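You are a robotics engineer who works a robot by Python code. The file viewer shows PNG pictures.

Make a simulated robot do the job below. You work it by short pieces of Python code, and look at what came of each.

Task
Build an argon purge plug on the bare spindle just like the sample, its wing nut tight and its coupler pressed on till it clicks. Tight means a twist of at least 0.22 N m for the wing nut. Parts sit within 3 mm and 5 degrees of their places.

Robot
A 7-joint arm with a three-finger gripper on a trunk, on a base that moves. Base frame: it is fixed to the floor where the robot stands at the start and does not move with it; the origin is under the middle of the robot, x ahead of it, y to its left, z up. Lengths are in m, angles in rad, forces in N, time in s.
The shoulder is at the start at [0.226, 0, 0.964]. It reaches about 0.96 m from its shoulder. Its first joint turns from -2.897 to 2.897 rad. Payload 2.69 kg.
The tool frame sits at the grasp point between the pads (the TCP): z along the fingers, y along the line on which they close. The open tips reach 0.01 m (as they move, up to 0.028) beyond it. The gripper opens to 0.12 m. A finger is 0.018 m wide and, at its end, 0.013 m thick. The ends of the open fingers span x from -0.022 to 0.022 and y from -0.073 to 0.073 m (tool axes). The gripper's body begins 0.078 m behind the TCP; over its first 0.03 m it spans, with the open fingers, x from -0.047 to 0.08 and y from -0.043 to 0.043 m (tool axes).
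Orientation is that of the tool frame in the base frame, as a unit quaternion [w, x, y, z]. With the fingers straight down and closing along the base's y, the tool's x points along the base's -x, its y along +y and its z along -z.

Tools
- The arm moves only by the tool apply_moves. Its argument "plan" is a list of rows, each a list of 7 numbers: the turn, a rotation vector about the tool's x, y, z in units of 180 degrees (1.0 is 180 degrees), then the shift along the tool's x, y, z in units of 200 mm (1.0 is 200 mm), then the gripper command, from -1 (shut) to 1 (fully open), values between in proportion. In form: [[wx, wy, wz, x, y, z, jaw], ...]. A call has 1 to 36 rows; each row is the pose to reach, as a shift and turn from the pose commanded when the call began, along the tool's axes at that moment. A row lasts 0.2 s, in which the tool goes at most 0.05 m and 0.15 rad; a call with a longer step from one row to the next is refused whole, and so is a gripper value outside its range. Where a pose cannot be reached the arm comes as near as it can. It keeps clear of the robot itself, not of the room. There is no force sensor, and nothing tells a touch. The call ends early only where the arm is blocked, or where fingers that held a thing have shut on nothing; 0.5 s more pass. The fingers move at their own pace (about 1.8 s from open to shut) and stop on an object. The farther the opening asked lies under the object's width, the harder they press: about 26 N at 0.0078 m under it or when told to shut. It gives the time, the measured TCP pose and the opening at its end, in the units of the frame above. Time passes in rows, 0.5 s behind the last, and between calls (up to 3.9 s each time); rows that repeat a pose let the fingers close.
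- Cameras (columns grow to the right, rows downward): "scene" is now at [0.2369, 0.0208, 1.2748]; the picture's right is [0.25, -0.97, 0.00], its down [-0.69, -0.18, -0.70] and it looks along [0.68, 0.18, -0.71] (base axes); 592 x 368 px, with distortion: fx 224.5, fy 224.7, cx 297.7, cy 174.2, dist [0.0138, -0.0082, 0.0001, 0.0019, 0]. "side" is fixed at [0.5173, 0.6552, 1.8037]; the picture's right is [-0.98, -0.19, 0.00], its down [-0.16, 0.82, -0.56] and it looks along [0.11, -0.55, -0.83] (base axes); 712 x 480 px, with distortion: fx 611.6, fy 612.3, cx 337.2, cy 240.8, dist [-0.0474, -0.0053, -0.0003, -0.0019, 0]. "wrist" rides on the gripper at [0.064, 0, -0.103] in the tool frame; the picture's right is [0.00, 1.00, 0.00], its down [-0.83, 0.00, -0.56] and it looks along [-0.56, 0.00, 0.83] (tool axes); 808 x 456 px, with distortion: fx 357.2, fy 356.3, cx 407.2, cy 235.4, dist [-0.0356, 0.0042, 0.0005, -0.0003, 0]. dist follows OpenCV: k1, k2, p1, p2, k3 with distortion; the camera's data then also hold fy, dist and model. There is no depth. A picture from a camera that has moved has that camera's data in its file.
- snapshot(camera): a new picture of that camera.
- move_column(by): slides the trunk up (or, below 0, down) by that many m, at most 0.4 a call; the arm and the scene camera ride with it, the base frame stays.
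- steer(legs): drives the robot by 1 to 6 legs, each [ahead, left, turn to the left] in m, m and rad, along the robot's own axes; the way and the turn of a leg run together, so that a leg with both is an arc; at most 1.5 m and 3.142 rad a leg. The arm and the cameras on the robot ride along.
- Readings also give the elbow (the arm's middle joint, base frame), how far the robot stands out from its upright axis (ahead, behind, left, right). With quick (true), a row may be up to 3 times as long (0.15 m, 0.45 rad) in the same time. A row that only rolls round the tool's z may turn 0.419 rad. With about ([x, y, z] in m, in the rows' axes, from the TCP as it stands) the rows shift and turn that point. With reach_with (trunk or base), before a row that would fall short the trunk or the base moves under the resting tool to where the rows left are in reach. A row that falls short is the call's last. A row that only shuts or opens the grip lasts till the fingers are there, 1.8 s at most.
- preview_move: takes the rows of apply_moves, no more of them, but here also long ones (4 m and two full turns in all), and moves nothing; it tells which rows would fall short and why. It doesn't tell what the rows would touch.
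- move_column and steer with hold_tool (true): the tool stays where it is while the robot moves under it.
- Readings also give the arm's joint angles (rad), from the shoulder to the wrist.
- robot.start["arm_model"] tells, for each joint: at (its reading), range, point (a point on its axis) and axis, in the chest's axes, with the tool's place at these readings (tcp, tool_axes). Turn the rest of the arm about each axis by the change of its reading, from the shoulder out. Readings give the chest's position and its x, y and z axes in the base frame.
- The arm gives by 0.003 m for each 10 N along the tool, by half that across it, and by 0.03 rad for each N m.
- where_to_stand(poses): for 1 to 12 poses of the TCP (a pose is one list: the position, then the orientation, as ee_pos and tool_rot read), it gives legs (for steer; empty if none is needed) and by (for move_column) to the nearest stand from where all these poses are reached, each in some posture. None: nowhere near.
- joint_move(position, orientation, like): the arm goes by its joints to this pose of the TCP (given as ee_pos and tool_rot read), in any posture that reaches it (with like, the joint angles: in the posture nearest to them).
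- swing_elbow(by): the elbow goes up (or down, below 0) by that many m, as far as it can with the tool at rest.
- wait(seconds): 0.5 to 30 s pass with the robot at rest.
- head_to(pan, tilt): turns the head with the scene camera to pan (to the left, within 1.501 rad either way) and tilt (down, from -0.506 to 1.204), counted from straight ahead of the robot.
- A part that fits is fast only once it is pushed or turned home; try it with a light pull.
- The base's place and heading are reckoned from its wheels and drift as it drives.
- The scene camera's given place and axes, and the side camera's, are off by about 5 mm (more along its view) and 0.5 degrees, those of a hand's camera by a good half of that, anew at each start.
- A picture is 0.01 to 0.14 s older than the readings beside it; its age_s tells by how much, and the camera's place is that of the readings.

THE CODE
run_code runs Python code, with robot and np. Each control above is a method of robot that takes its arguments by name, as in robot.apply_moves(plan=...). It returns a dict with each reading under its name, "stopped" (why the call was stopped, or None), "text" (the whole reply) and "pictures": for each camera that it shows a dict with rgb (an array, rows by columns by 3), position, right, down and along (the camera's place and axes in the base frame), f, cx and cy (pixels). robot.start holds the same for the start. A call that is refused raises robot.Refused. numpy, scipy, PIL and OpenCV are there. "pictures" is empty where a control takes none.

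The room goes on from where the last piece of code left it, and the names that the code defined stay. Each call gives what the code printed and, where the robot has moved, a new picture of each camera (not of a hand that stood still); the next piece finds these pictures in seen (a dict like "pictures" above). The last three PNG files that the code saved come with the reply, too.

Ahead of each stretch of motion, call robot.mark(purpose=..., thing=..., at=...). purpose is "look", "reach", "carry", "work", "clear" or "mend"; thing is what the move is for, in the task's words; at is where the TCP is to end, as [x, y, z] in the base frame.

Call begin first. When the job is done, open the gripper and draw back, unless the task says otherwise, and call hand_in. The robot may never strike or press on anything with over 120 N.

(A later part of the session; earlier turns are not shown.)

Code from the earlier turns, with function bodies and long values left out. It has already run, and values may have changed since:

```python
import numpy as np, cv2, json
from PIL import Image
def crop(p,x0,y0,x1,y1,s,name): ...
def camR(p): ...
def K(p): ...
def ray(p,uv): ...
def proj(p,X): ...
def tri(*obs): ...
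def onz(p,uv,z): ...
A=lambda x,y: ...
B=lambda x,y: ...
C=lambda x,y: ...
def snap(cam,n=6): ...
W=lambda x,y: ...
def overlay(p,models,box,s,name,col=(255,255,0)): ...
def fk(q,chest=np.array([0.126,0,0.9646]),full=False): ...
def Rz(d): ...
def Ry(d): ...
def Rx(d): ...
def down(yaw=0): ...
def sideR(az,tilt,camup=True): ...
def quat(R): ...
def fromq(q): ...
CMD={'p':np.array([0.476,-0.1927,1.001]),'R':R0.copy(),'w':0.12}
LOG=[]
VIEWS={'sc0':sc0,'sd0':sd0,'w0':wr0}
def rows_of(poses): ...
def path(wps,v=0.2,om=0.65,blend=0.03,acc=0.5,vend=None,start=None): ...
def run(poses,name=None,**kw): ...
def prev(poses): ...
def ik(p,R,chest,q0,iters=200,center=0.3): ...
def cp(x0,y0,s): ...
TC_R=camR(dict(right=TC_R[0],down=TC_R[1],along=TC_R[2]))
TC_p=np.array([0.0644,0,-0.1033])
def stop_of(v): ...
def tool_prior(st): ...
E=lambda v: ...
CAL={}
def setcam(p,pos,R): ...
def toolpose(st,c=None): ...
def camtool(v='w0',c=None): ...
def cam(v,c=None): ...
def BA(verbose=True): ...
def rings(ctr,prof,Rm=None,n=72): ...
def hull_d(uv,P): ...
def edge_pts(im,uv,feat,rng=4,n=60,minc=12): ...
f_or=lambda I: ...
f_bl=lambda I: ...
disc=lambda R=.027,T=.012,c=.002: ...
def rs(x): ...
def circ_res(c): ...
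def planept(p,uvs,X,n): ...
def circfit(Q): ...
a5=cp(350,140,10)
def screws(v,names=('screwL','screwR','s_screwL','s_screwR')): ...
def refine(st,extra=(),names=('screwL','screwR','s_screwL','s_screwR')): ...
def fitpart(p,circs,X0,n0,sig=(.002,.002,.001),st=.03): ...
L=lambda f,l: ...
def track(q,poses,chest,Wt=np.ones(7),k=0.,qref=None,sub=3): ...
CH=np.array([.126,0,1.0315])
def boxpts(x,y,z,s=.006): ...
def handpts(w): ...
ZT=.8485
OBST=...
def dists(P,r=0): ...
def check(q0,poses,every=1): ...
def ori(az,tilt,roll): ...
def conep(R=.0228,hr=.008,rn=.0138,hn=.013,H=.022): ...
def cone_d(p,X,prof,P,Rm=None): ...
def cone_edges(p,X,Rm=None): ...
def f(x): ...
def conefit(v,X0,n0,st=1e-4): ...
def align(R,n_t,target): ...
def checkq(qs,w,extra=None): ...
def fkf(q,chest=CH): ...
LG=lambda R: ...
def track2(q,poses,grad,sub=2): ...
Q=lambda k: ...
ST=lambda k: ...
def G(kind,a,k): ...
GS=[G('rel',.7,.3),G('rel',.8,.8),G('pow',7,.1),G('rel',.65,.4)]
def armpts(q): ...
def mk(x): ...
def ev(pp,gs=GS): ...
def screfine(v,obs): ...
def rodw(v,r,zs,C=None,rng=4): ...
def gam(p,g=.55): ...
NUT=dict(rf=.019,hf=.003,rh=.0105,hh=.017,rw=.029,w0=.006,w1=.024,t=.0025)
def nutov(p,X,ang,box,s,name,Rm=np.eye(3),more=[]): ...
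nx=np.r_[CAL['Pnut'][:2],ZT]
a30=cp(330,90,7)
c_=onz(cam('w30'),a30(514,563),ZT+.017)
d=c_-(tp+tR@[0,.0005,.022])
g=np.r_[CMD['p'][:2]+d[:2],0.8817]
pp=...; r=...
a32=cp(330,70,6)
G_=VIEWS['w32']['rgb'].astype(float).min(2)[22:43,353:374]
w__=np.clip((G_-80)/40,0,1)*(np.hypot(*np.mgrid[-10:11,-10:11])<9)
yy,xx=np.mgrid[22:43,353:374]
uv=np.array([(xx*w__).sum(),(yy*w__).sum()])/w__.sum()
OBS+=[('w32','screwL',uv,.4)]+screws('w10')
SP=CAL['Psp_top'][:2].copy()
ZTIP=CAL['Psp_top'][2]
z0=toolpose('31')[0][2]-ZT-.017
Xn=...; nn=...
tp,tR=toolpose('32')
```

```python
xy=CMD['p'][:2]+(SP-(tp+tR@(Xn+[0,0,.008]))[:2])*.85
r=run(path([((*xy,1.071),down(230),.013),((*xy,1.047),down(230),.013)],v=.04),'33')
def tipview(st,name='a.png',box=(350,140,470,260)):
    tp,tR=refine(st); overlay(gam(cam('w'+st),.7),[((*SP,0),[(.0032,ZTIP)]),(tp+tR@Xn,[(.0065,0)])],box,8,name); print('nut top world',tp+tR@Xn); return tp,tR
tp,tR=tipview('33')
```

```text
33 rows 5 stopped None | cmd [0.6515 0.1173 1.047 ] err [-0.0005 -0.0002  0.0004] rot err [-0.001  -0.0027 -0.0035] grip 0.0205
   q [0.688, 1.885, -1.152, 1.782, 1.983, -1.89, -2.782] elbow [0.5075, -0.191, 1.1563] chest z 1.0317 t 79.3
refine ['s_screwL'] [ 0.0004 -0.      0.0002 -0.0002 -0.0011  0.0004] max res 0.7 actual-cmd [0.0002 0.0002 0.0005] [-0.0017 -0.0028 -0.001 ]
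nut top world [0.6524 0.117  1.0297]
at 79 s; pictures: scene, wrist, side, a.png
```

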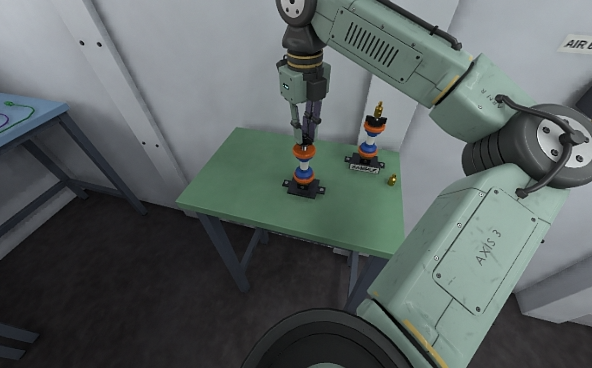

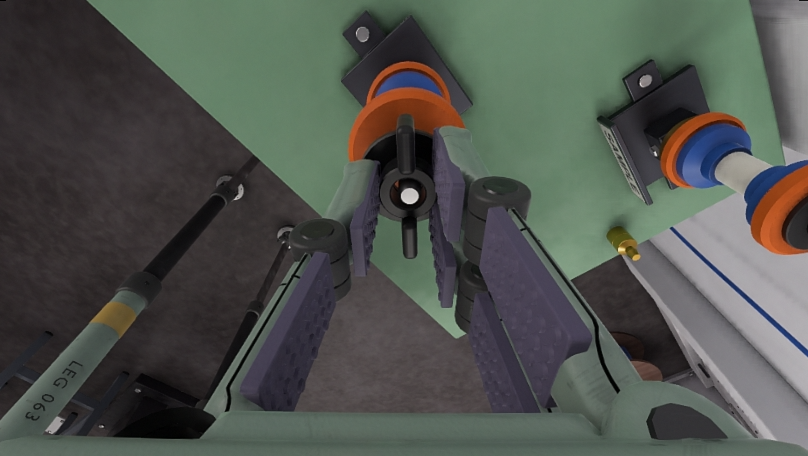

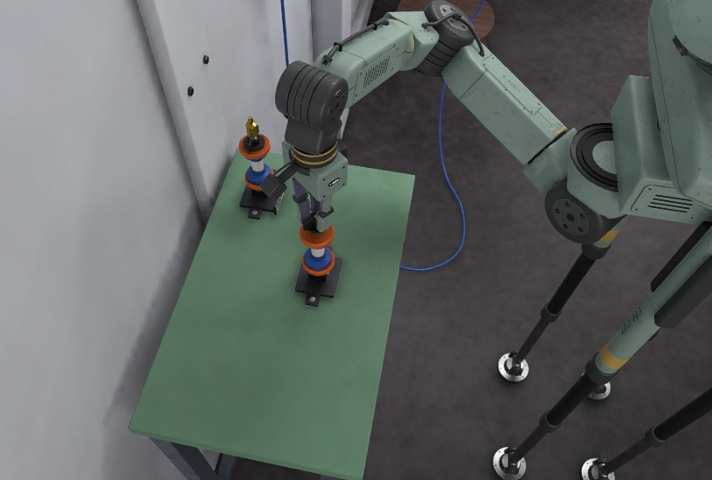

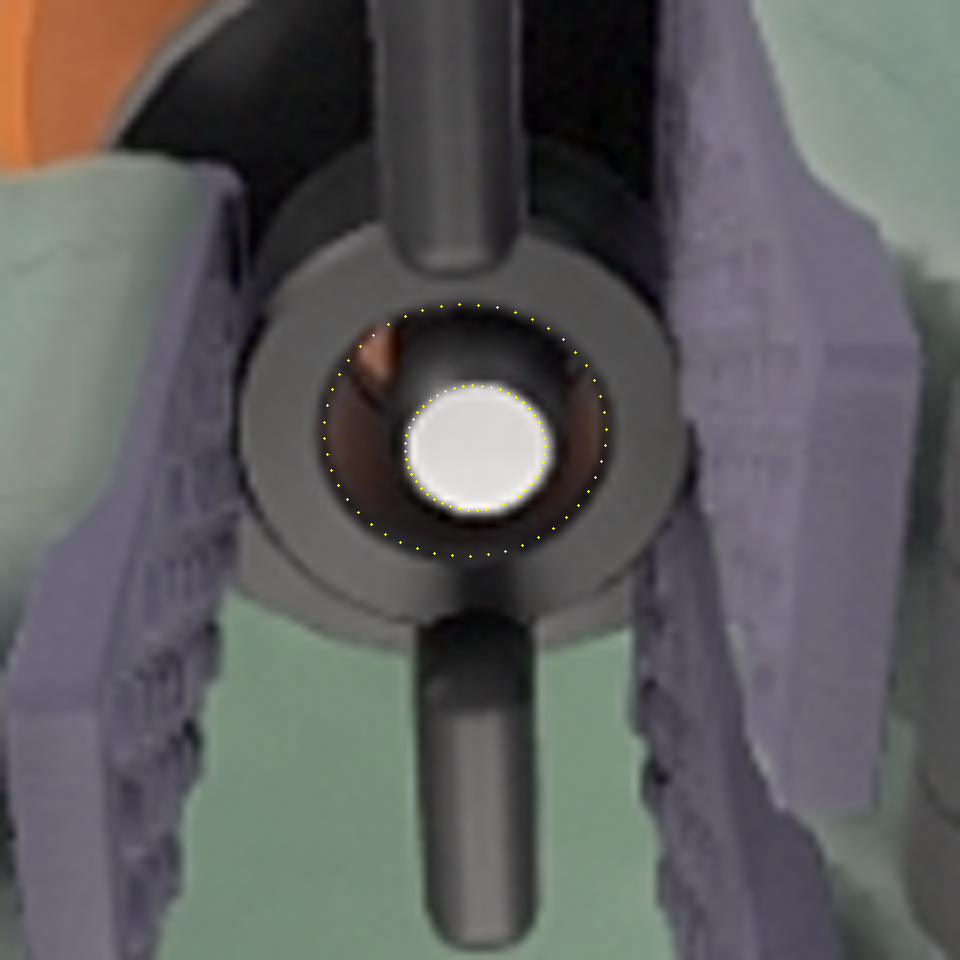

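```python
def zs(st):
    w=VIEWS['w'+st]; rd=w['read']; z=[rd['ee_pos'][2],(w['position']-camR(w).T@TC_R@TC_p)[2],fk(rd['joint angles'],CH)[0][2]]
    print(st,'z-cmd',np.array(z)-w['cmd'][0][2],'nut bottom',np.mean(z)-Xn[2]-.017); return np.mean(z)
zs('32');zs('33')
xy=xy+(down(230)@[0,.0006,0])[:2]
r=run(path([((*xy,1.041),down(230),.013)],v=.02),'34'); zs('34'); tp,tR=tipview('34')
```

```text
32 z-cmd [ 0.0001 -0.0007 -0.001 ] nut bottom 1.0417092667476249
33 z-cmd [0.0004 0.0003 0.0003] nut bottom 1.0125399525991086
34 rows 2 stopped None | cmd [0.652  0.1169 1.041 ] err [ 0.0002  0.0005 -0.0008] rot err [ 0.0008 -0.0018 -0.0035] grip 0.0205
   q [0.691, 1.874, -1.157, 1.794, 1.976, -1.883, -2.779] elbow [0.5057, -0.1925, 1.1524] chest z 1.0318 t 80.0
34 z-cmd [-0.0008 -0.0013  0.0003] nut bottom 1.0056209582384321
refine ['s_screwL'] [ 0.0005 -0.0003  0.0005 -0.001  -0.0017  0.0001] max res 1.0 actual-cmd [-0.0001 -0.0001 -0.0005] [-0.0011 -0.004  -0.0015]
nut top world [0.6525 0.1163 1.0227]
at 80 s; pictures: scene, wrist, side, a.png
```

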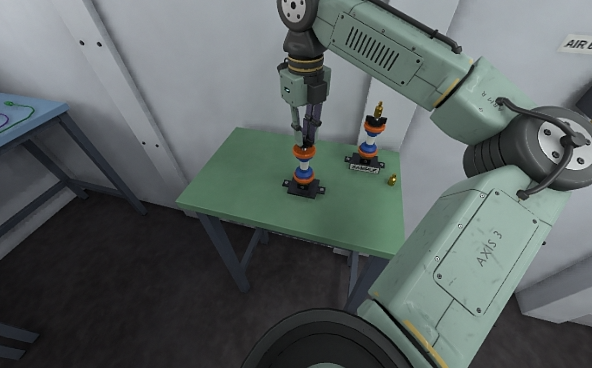

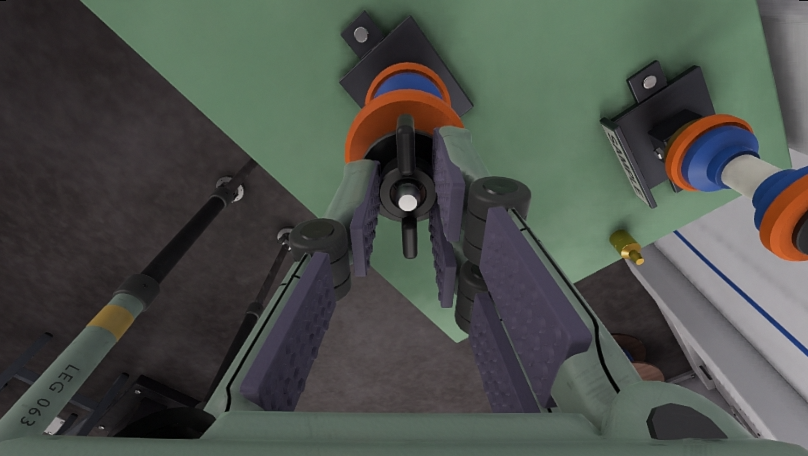

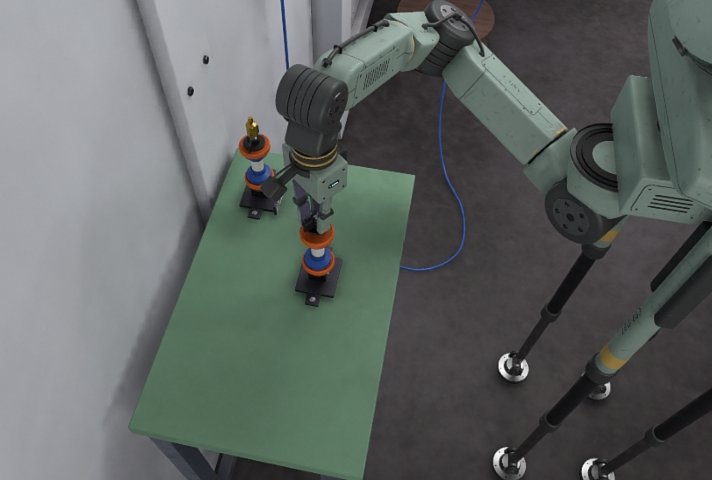

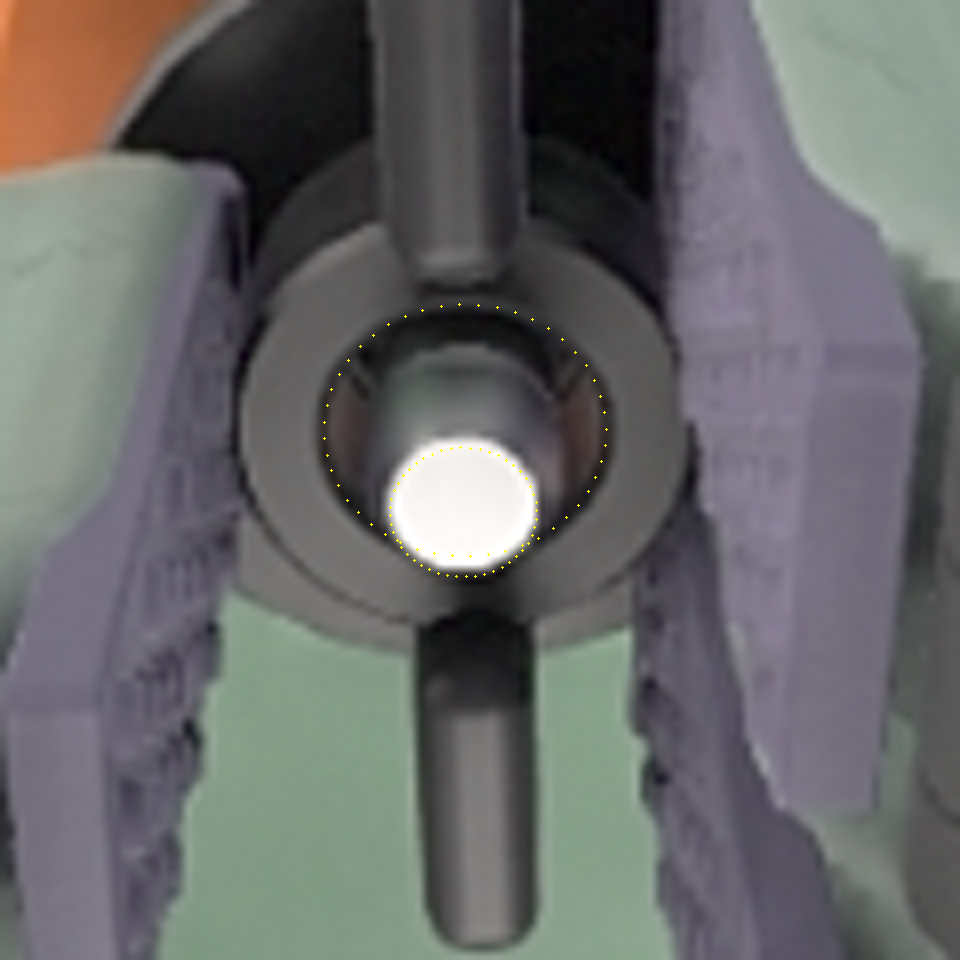

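```python
xy=xy+(down(230)@[.0003,0,0])[:2]
r=run(path([((*xy,1.033),down(230),.013)],v=.02),'35'); zs('35'); tp,tR=tipview('35')
```

```text
35 rows 3 stopped None | cmd [0.6522 0.1171 1.033 ] err [-0.0002  0.0003  0.0017] rot err [ 0.0008 -0.0018 -0.0035] grip 0.0205
   q [0.691, 1.862, -1.166, 1.806, 1.965, -1.876, -2.775] elbow [0.5079, -0.1914, 1.1475] chest z 1.0318 t 80.8
35 z-cmd [0.0017 0.001  0.0007] nut bottom 0.9993338798218964
refine ['s_screwL'] [ 0.0004  0.      0.0002 -0.0001 -0.001   0.0005] max res 0.8 actual-cmd [-0.0002  0.0001  0.0015] [-0.0002 -0.0026 -0.0006]
nut top world [0.6526 0.1167 1.0167]
at 81 s; pictures: scene, wrist, side, a.png
```

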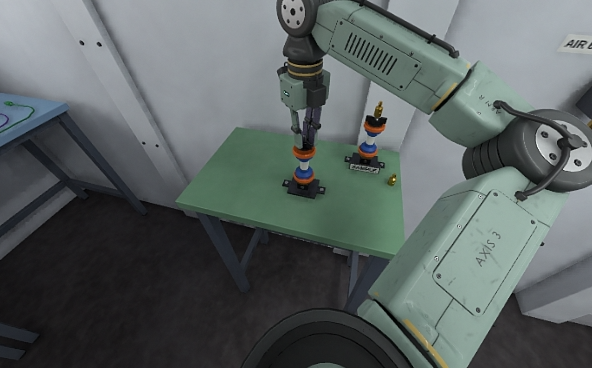

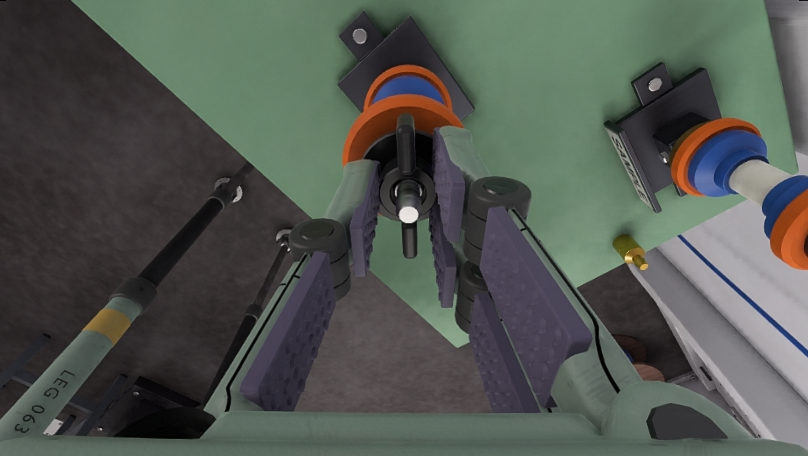

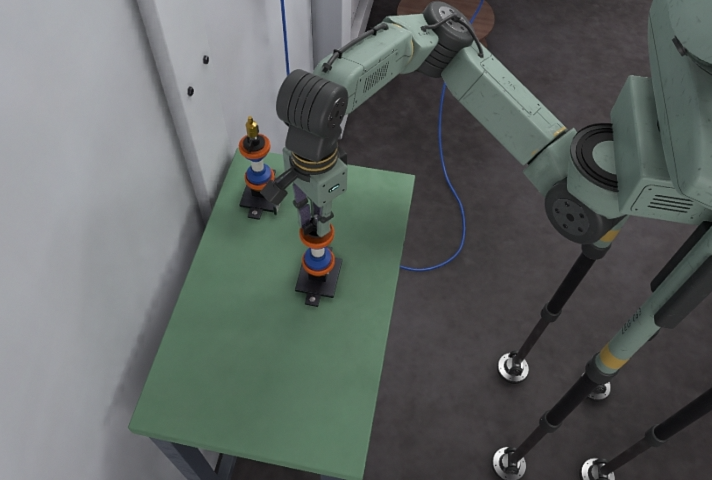

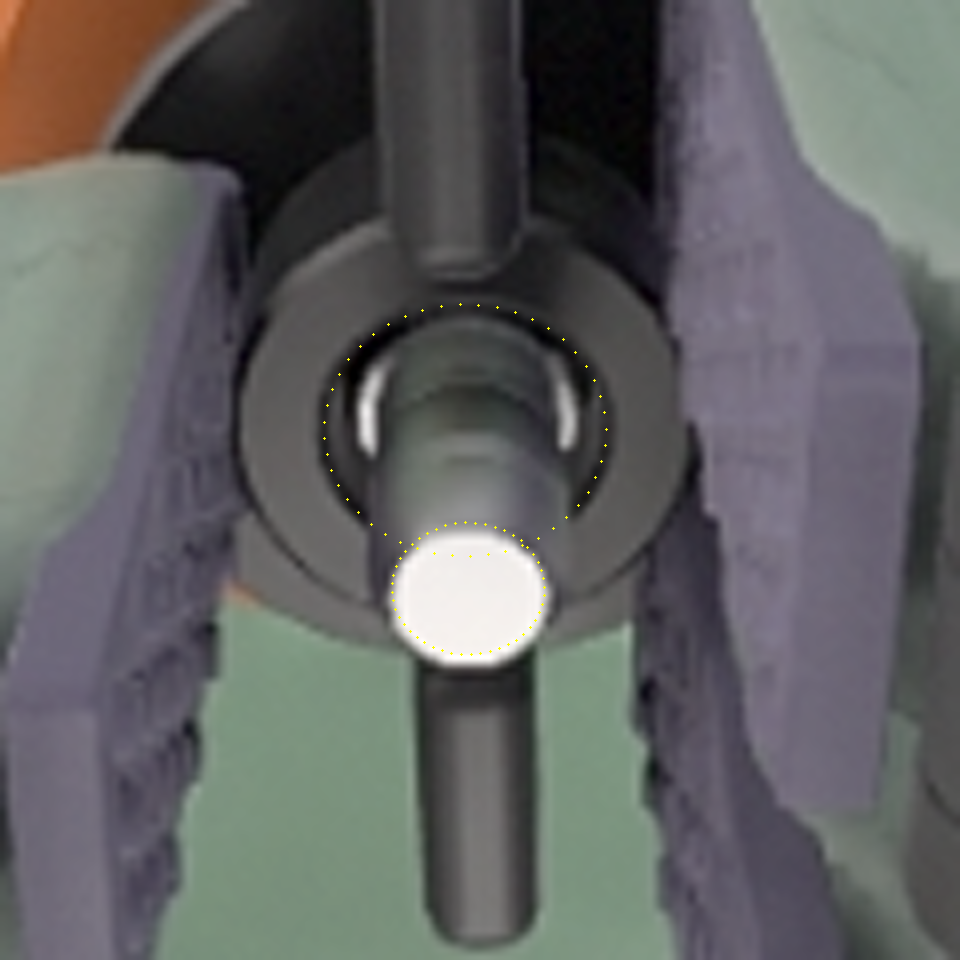

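```python
r=run(path([((*xy,1.0295),down(230),.013)],v=.02),'36'); zs('36'); tp,tR=tipview('36')
```

```text
36 rows 2 stopped None | cmd [0.6522 0.1171 1.0295] err [-0.0003  0.0003  0.0052] rot err [ 0.0008 -0.0018 -0.0035] grip 0.0205
   q [0.691, 1.861, -1.166, 1.806, 1.962, -1.876, -2.775] elbow [0.5079, -0.1914, 1.1475] chest z 1.032 t 81.3
36 z-cmd [0.0052 0.0045 0.0039] nut bottom 0.9992522784752461
refine ['s_screwL'] [ 0.0004  0.0001  0.0001  0.0002 -0.001   0.0007] max res 0.8 actual-cmd [-0.0004  0.0002  0.005 ] [ 0.0004 -0.0034 -0.0004]
nut top world [0.6525 0.1169 1.0167]
at 81 s; pictures: scene, wrist, side, a.png
```

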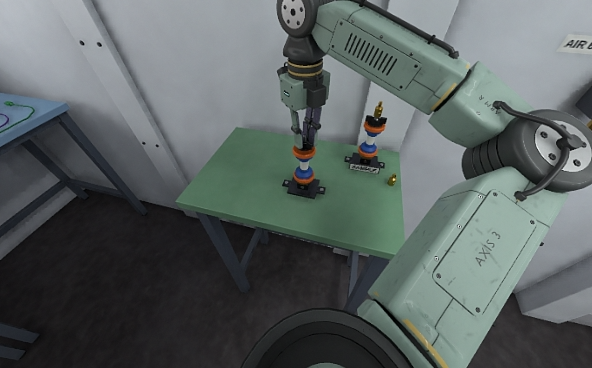

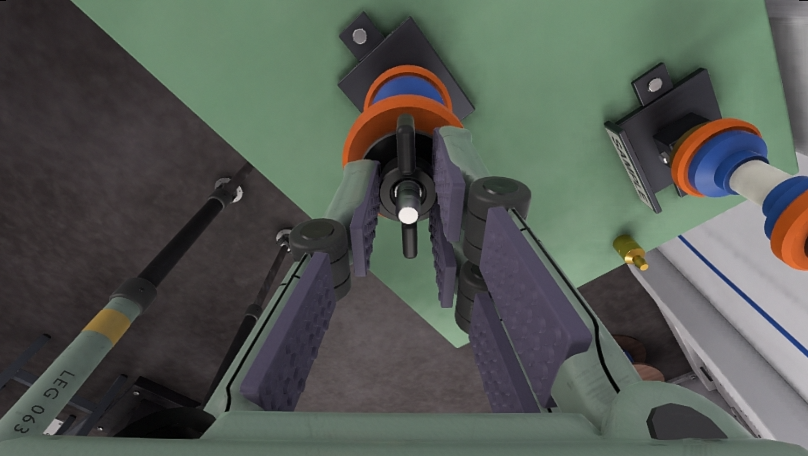

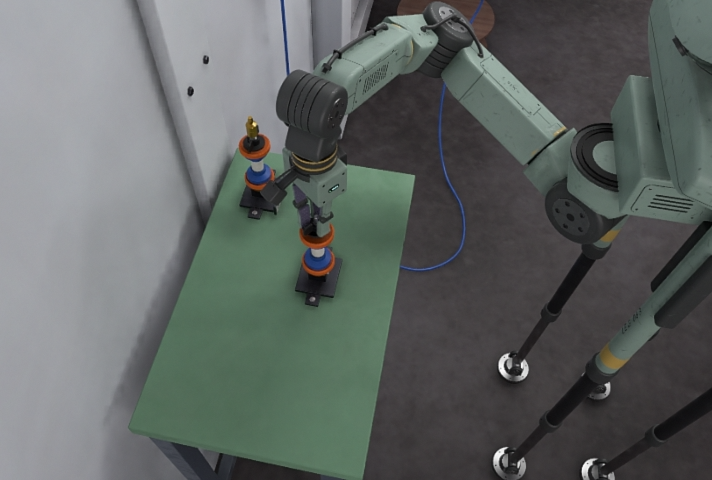

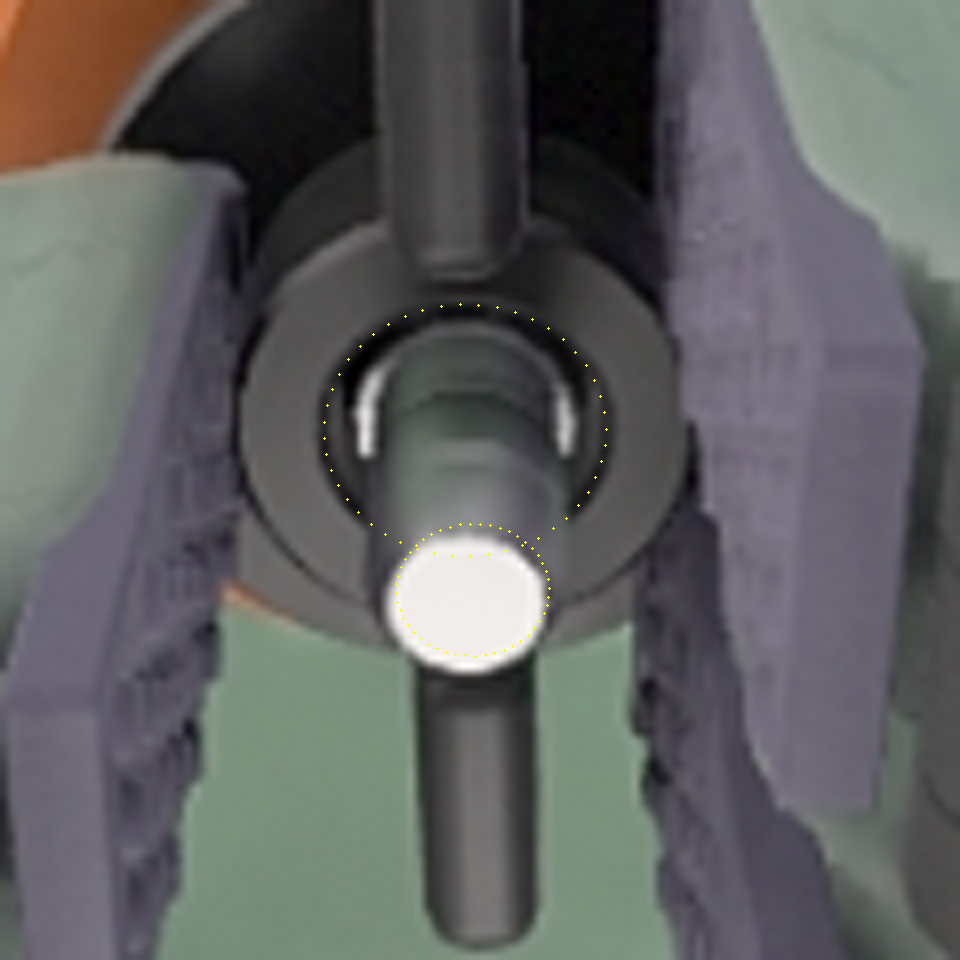

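```python
AB=np.array([0.0001,0.0006,0.])
def roll(deg,name,dz=0.,step=.33,w=None,about=AB,pre=None,ret=False):
    """roll about the tool's z (positive = clockwise from above)"""
    w=CMD['w'] if w is None else w; a=np.radians(deg); n=max(1,int(np.ceil(abs(a)/step+.9))); inc=np.ones(n)
    if n>2: inc[0]=inc[-1]=.55
    t=np.cumsum(inc)/inc.sum(); j=lambda w:float(w/.06-1)
    rows=([[0,0,0,0,0,0,j(w)]] if abs(w-CMD['w'])>1e-6 else [])+[[0,0,float(a*k/np.pi),0,0,float(dz*k/.2),j(w)] for k in t]
    r=robot.apply_moves(plan=rows,about=about.tolist())
    Rn=CMD['R']@Rz(deg); CMD['p']=CMD['p']+CMD['R']@(about+[0,0,dz])-Rn@about; CMD['R']=Rn; CMD['w']=w
    e=LG(fromq(r['tool_rot'])@Rn.T)
    print(name,'rows',len(rows),'stopped',r['stopped'],'| cmd',CMD['p'],'err',np.array(r['ee_pos'])-CMD['p'],'rot err',e,'grip',r['grip_width'],'q',r['joint angles'],'t',r['clock'])
    if r['stopped']: print(r['text'])
    LOG.append((name,CMD['p'].copy(),Rn.copy(),{k:v for k,v in r.items() if k!='pictures'}))
    if name:
        for c,pre in (('wrist','w'),('scene','sc'),('side','sd')):
            p=snap(c,1); p['cmd']=(CMD['p'].copy(),Rn.copy()); p['read']=LOG[-1][3]; VIEWS[pre+name]=p
    return r
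robot.mark(purpose='work',thing='wing nut',at=[*CMD['p'][:2].tolist(),1.027])
r=roll(160,'37',step=.3); zs('37'); tp,tR=tipview('37',box=(350,105,470,265))
```

```text
37 rows 11 stopped None | cmd [0.6533 0.1167 1.0295] err [ 0.0001 -0.0014  0.0029] rot err [ 0.0002 -0.0072  0.0037] grip 0.0205 q [0.747, 1.995, -1.262, 1.808, 2.056, -1.742, -0.052] t 83.9
37 z-cmd [0.0029 0.0043 0.003 ] nut bottom 0.9981130474501377
refine [] [0. 0. 0. 0. 0. 0.] max res 0.0 actual-cmd [-0.0004 -0.0005  0.0036] [ 0.0005 -0.0063  0.0036]
nut top world [0.6523 0.1164 1.0153]
at 84 s; pictures: scene, wrist, side, a.png
```

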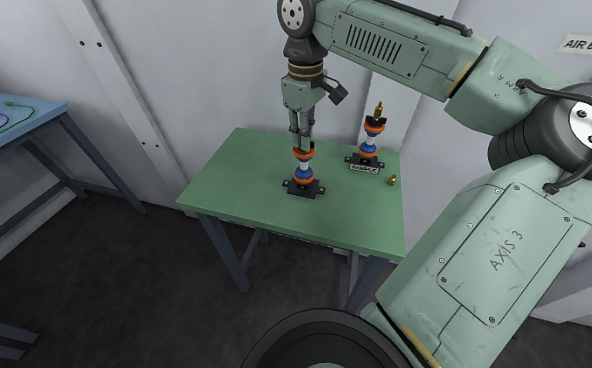

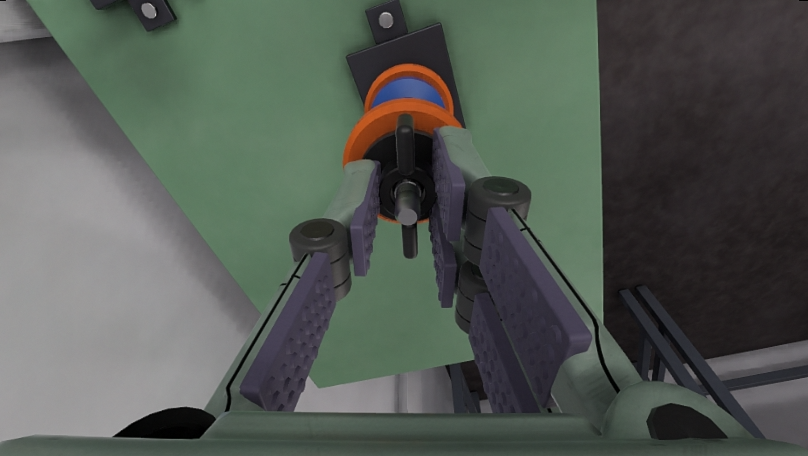

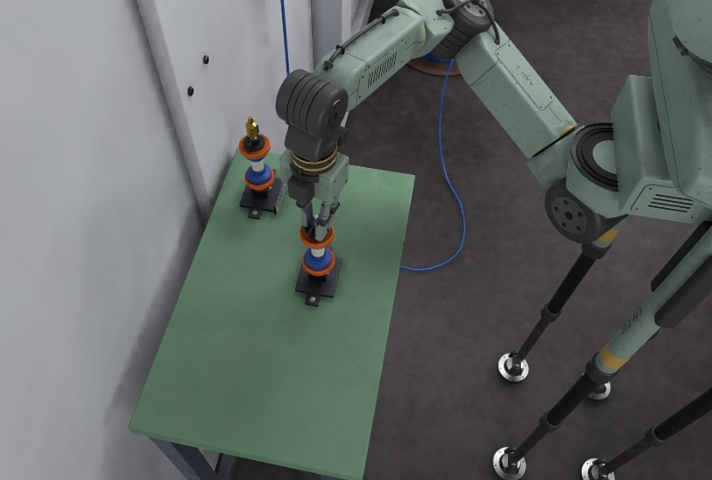

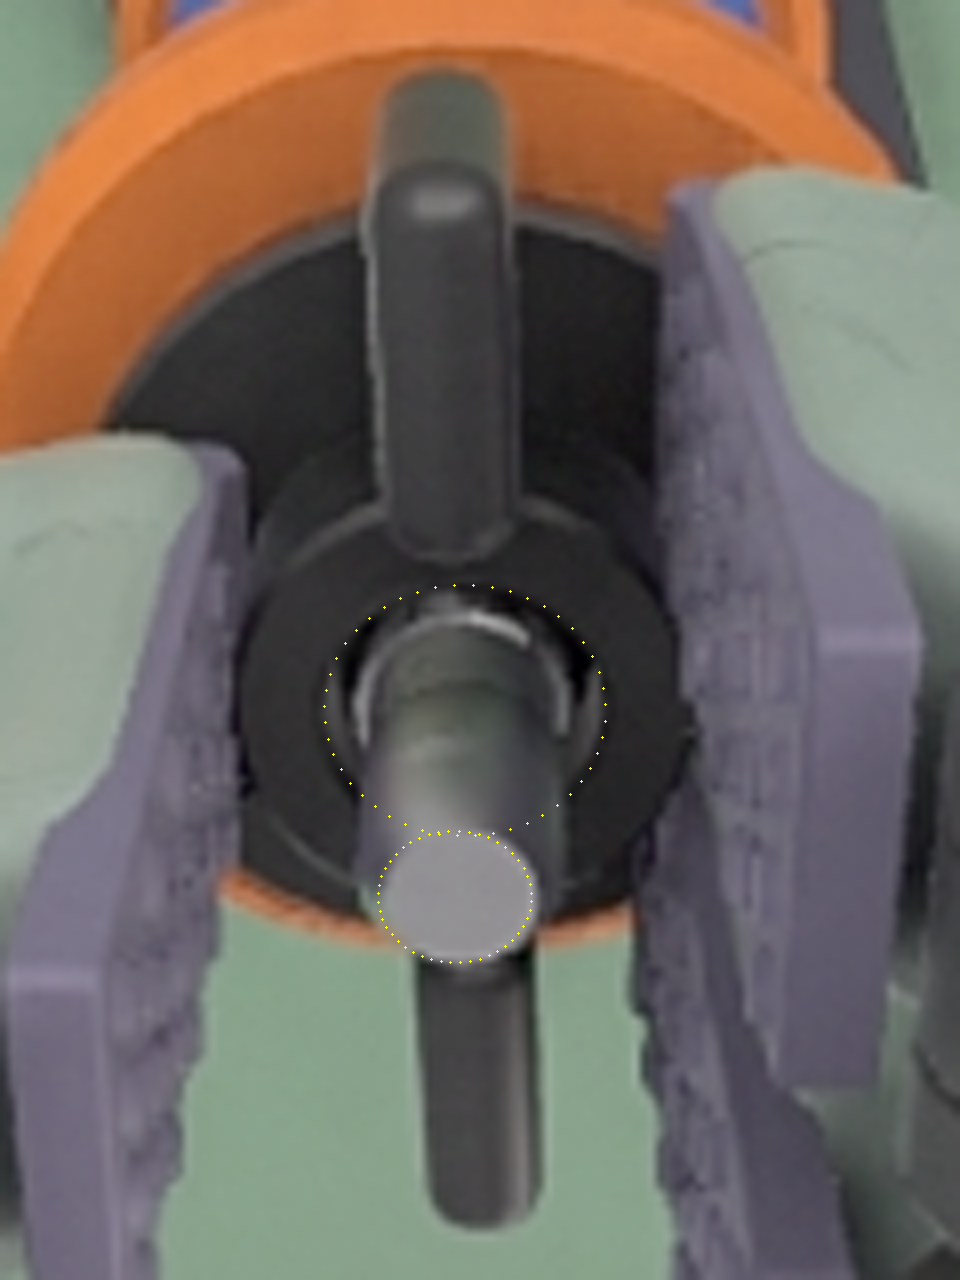

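```python
r=roll(160,'38'); zs('38')
zc=toolpose('38')[0][2]-CMD['p'][2]; print(zc)
assert not r['stopped']
r=roll(-190,'39',dz=-(zc-.0005),step=.4,w=.064); zs('39')
tp,tR=refine('39'); nutov(cam('w39'),np.r_[SP,.997],90+2,(320,90,500,290),6,'b.png',more=[((*SP,0),[(.0032,ZTIP)])]);
tp,tR=tipview('38',box=(350,105,470,265))
```

```text
38 rows 10 stopped None | cmd [0.6521 0.1167 1.0295] err [0.0001 0.0008 0.0028] rot err [-0.0028  0.      0.0042] grip 0.0205 q [0.759, 2.033, -1.29, 1.808, 2.089, -1.709, 2.719] t 86.2
38 z-cmd [0.0028 0.0026 0.0023] nut bottom 0.997272276707828
0.002696633642251811
39 rows 11 stopped None | cmd [0.6533 0.117  1.0317] err [ 0.0001 -0.0003  0.0008] rot err [0.0026 0.0031 0.0024] grip 0.0636 q [0.705, 1.895, -1.196, 1.801, 1.99, -1.84, -0.534] t 89.6
39 z-cmd [0.0008 0.0012 0.0005] nut bottom 0.9977305052722077
refine ['screwR'] [-0.0005  0.0005  0.      0.0009  0.001  -0.0003] max res 1.0 actual-cmd [0.0005 0.0001 0.001 ] [0.0031 0.0046 0.0048]
refine [] [0. 0. 0. 0. 0. 0.] max res 0.0 actual-cmd [0.     0.0002 0.0027] [-0.003   0.0002  0.0058]
nut top world [0.6529 0.117  1.0144]
at 90 s; pictures: scene, wrist, side, b.png, a.png
```

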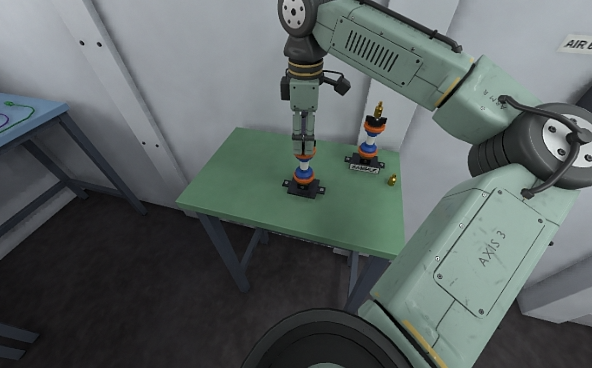

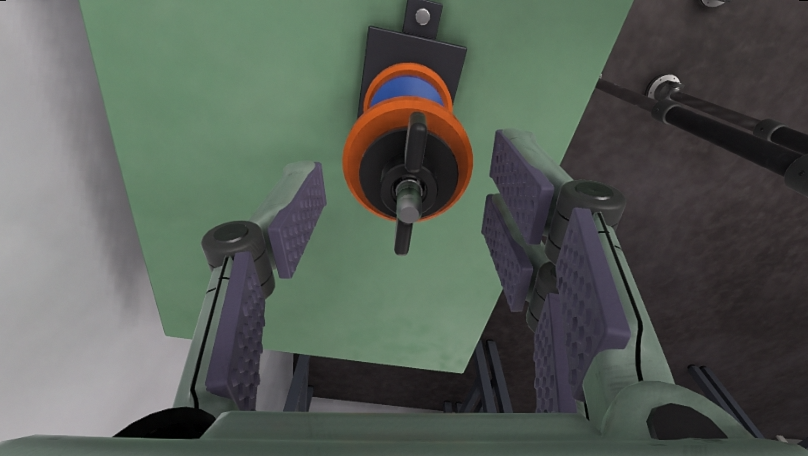

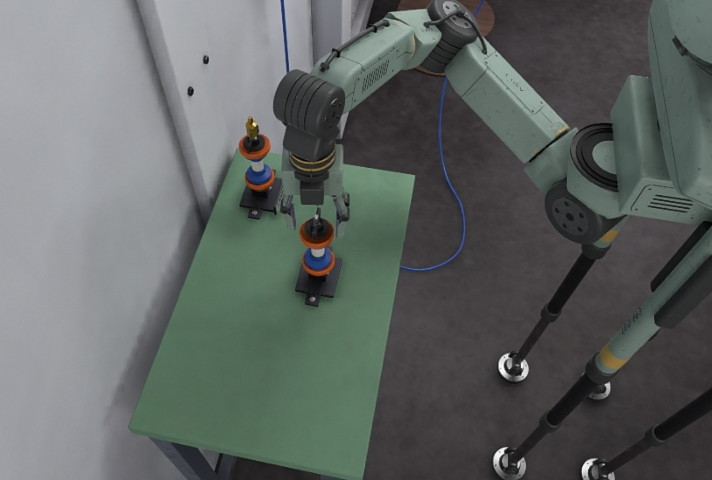

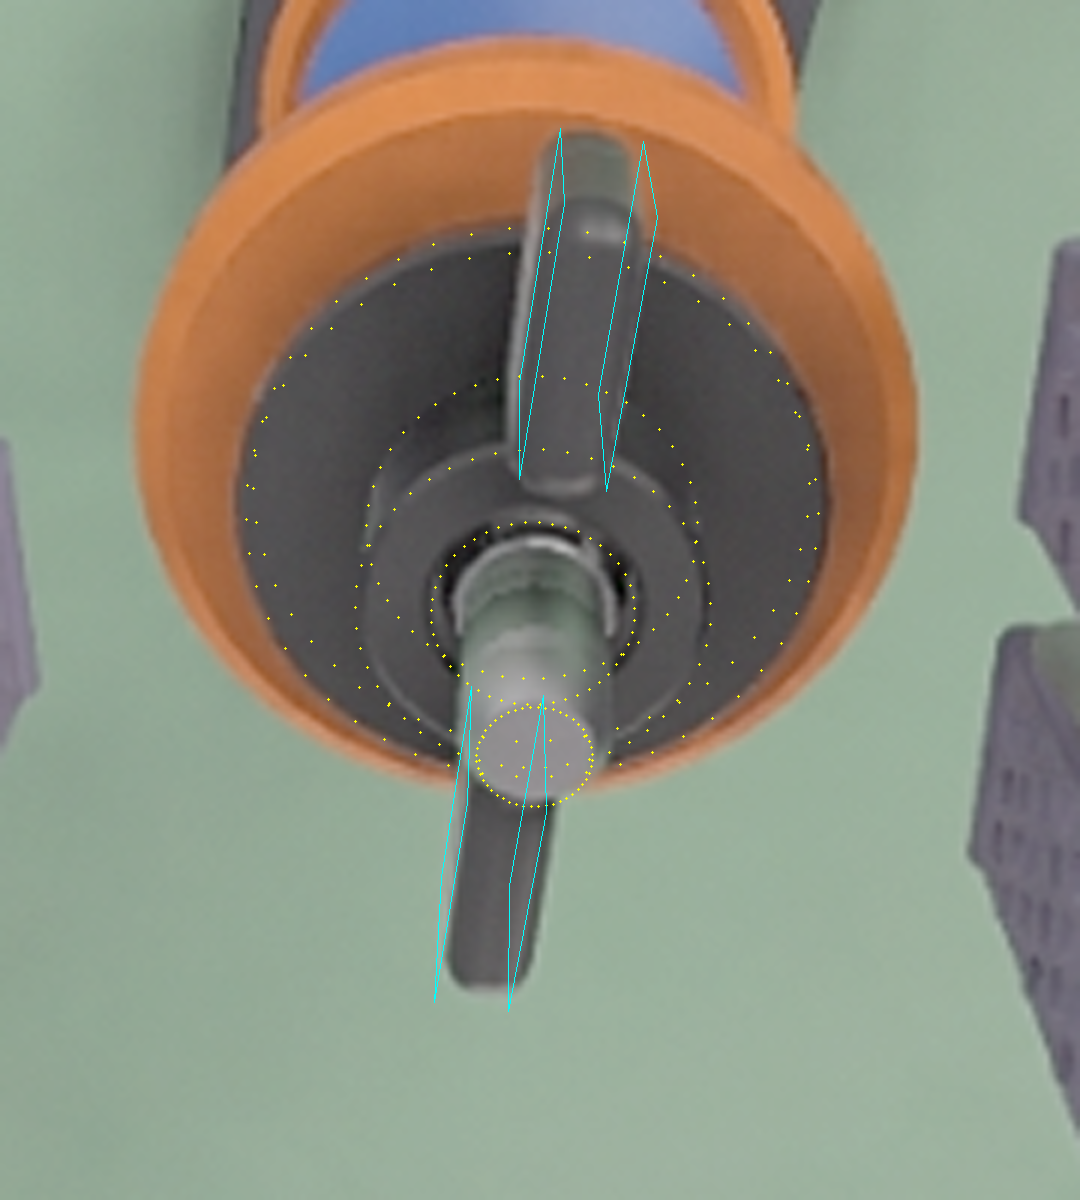

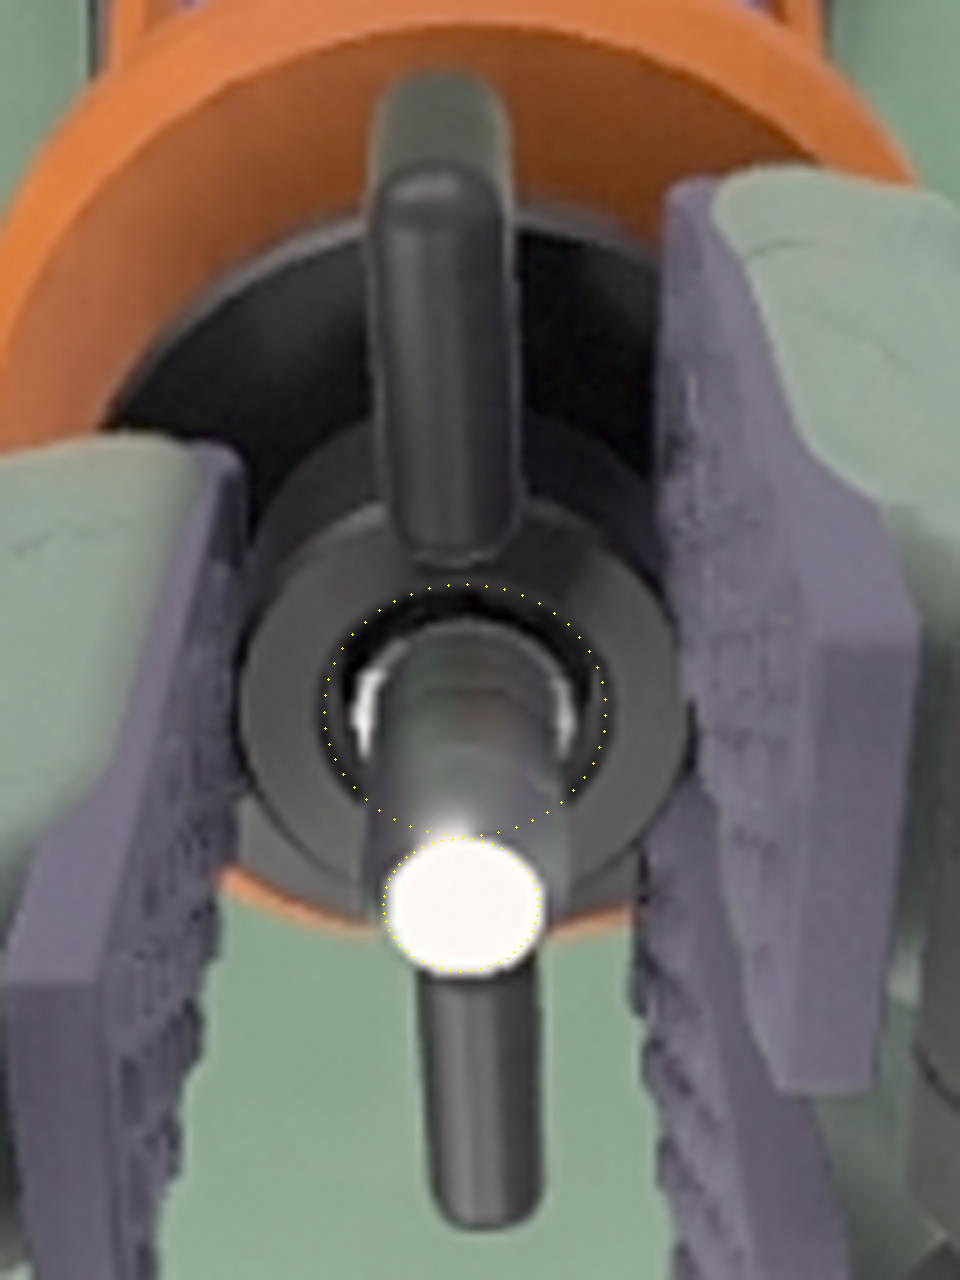

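```python
def wing(st):
    """wing angle in the hand (deg, + = clockwise ahead) and far wing end row"""
    im=VIEWS['w'+st]['rgb'].astype(float); g_=im[...,1]-(im[...,0]+im[...,2])/2; br=im.mean(2)
    m=((g_<9)&(br<75)).astype(np.uint8); m[:236]=0; m[265:]=0; m[:,:381]=0; m[:,429:]=0
    m=cv2.morphologyEx(m,cv2.MORPH_CLOSE,np.ones((3,7),np.uint8)); yy,xx=np.nonzero(m); k=(yy>=244)&(yy<=250)
    c=planept(camtool('w'+st),[(xx[k].mean(),247.)],np.array([0,0,.0128]),np.array([0,0,1.]))[0]
    return np.degrees(np.arctan2(-(c[1]-.0007),-c[0]))
print([round(wing(s),1) for s in('36','37','38','39')])
k=40
for i in range(3):
    r=roll(180,str(k),dz=.001,w=.013,step=.36); zs(str(k)); a=wing(str(k)); print('wing',a); k+=1
    if r['stopped'] or a<4: break
    r=roll(-180,str(k),step=.4,w=.064); k+=1
    if r['stopped']: break
ims=[overlay(gam(VIEWS['w'+s],.7),[],(365,105,455,265),5,None) for s in('38','40','42','44') if 'w'+s in VIEWS]
Image.fromarray(np.hstack(ims)).save('a.png')
```

```text
[np.float64(-2.6), np.float64(-2.6), np.float64(-3.5), np.float64(6.1)]
40 rows 11 stopped None | cmd [0.6521 0.1166 1.0307] err [ 0.0005 -0.0011  0.0015] rot err [-0.0015  0.0013 -0.0032] grip 0.0205 q [0.747, 1.997, -1.267, 1.808, 2.065, -1.74, 2.567] t 93.2
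40 z-cmd [0.0015 0.0011 0.0006] nut bottom 0.9969615379857645
wing 7.347913761927551
41 rows 10 stopped None | cmd [0.6533 0.117  1.0307] err [-0.0007 -0.0002  0.0012] rot err [0.0026 0.0031 0.004 ] grip 0.0639 q [0.707, 1.888, -1.19, 1.805, 1.988, -1.843, -0.531] t 96.2
42 rows 11 stopped None | cmd [0.6521 0.1166 1.0297] err [-0.0005 -0.0003  0.0024] rot err [-0.0015  0.0013 -0.0004] grip 0.0204 q [0.757, 2.028, -1.288, 1.808, 2.087, -1.712, 2.552] t 99.7
42 z-cmd [0.0024 0.0018 0.0016] nut bottom 0.9968451713041996
wing 7.039268846864192
43 rows 10 stopped None | cmd [0.6533 0.117  1.0297] err [0.0008 0.0013 0.0015] rot err [0.0013 0.0015 0.004 ] grip 0.0631 q [0.691, 1.859, -1.175, 1.806, 1.96, -1.868, -0.517] t 102.8
44 rows 11 stopped None | cmd [0.6521 0.1166 1.0287] err [ 0.0007 -0.0008  0.0015] rot err [-0.0072  0.0008 -0.0032] grip 0.0203 q [0.747, 1.998, -1.272, 1.81, 2.061, -1.74, 2.569] t 106.3
44 z-cmd [0.0015 0.0013 0.0008] nut bottom 0.9950999663554586
wing 6.882656986208806
45 rows 10 stopped None | cmd [0.6533 0.117  1.0287] err [-0.0002  0.0003  0.0015] rot err [0.0013 0.0015 0.0024] grip 0.0637 q [0.705, 1.89, -1.199, 1.805, 1.984, -1.836, -0.532] t 109.4
at 109 s; pictures: scene, wrist, side, a.png
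```

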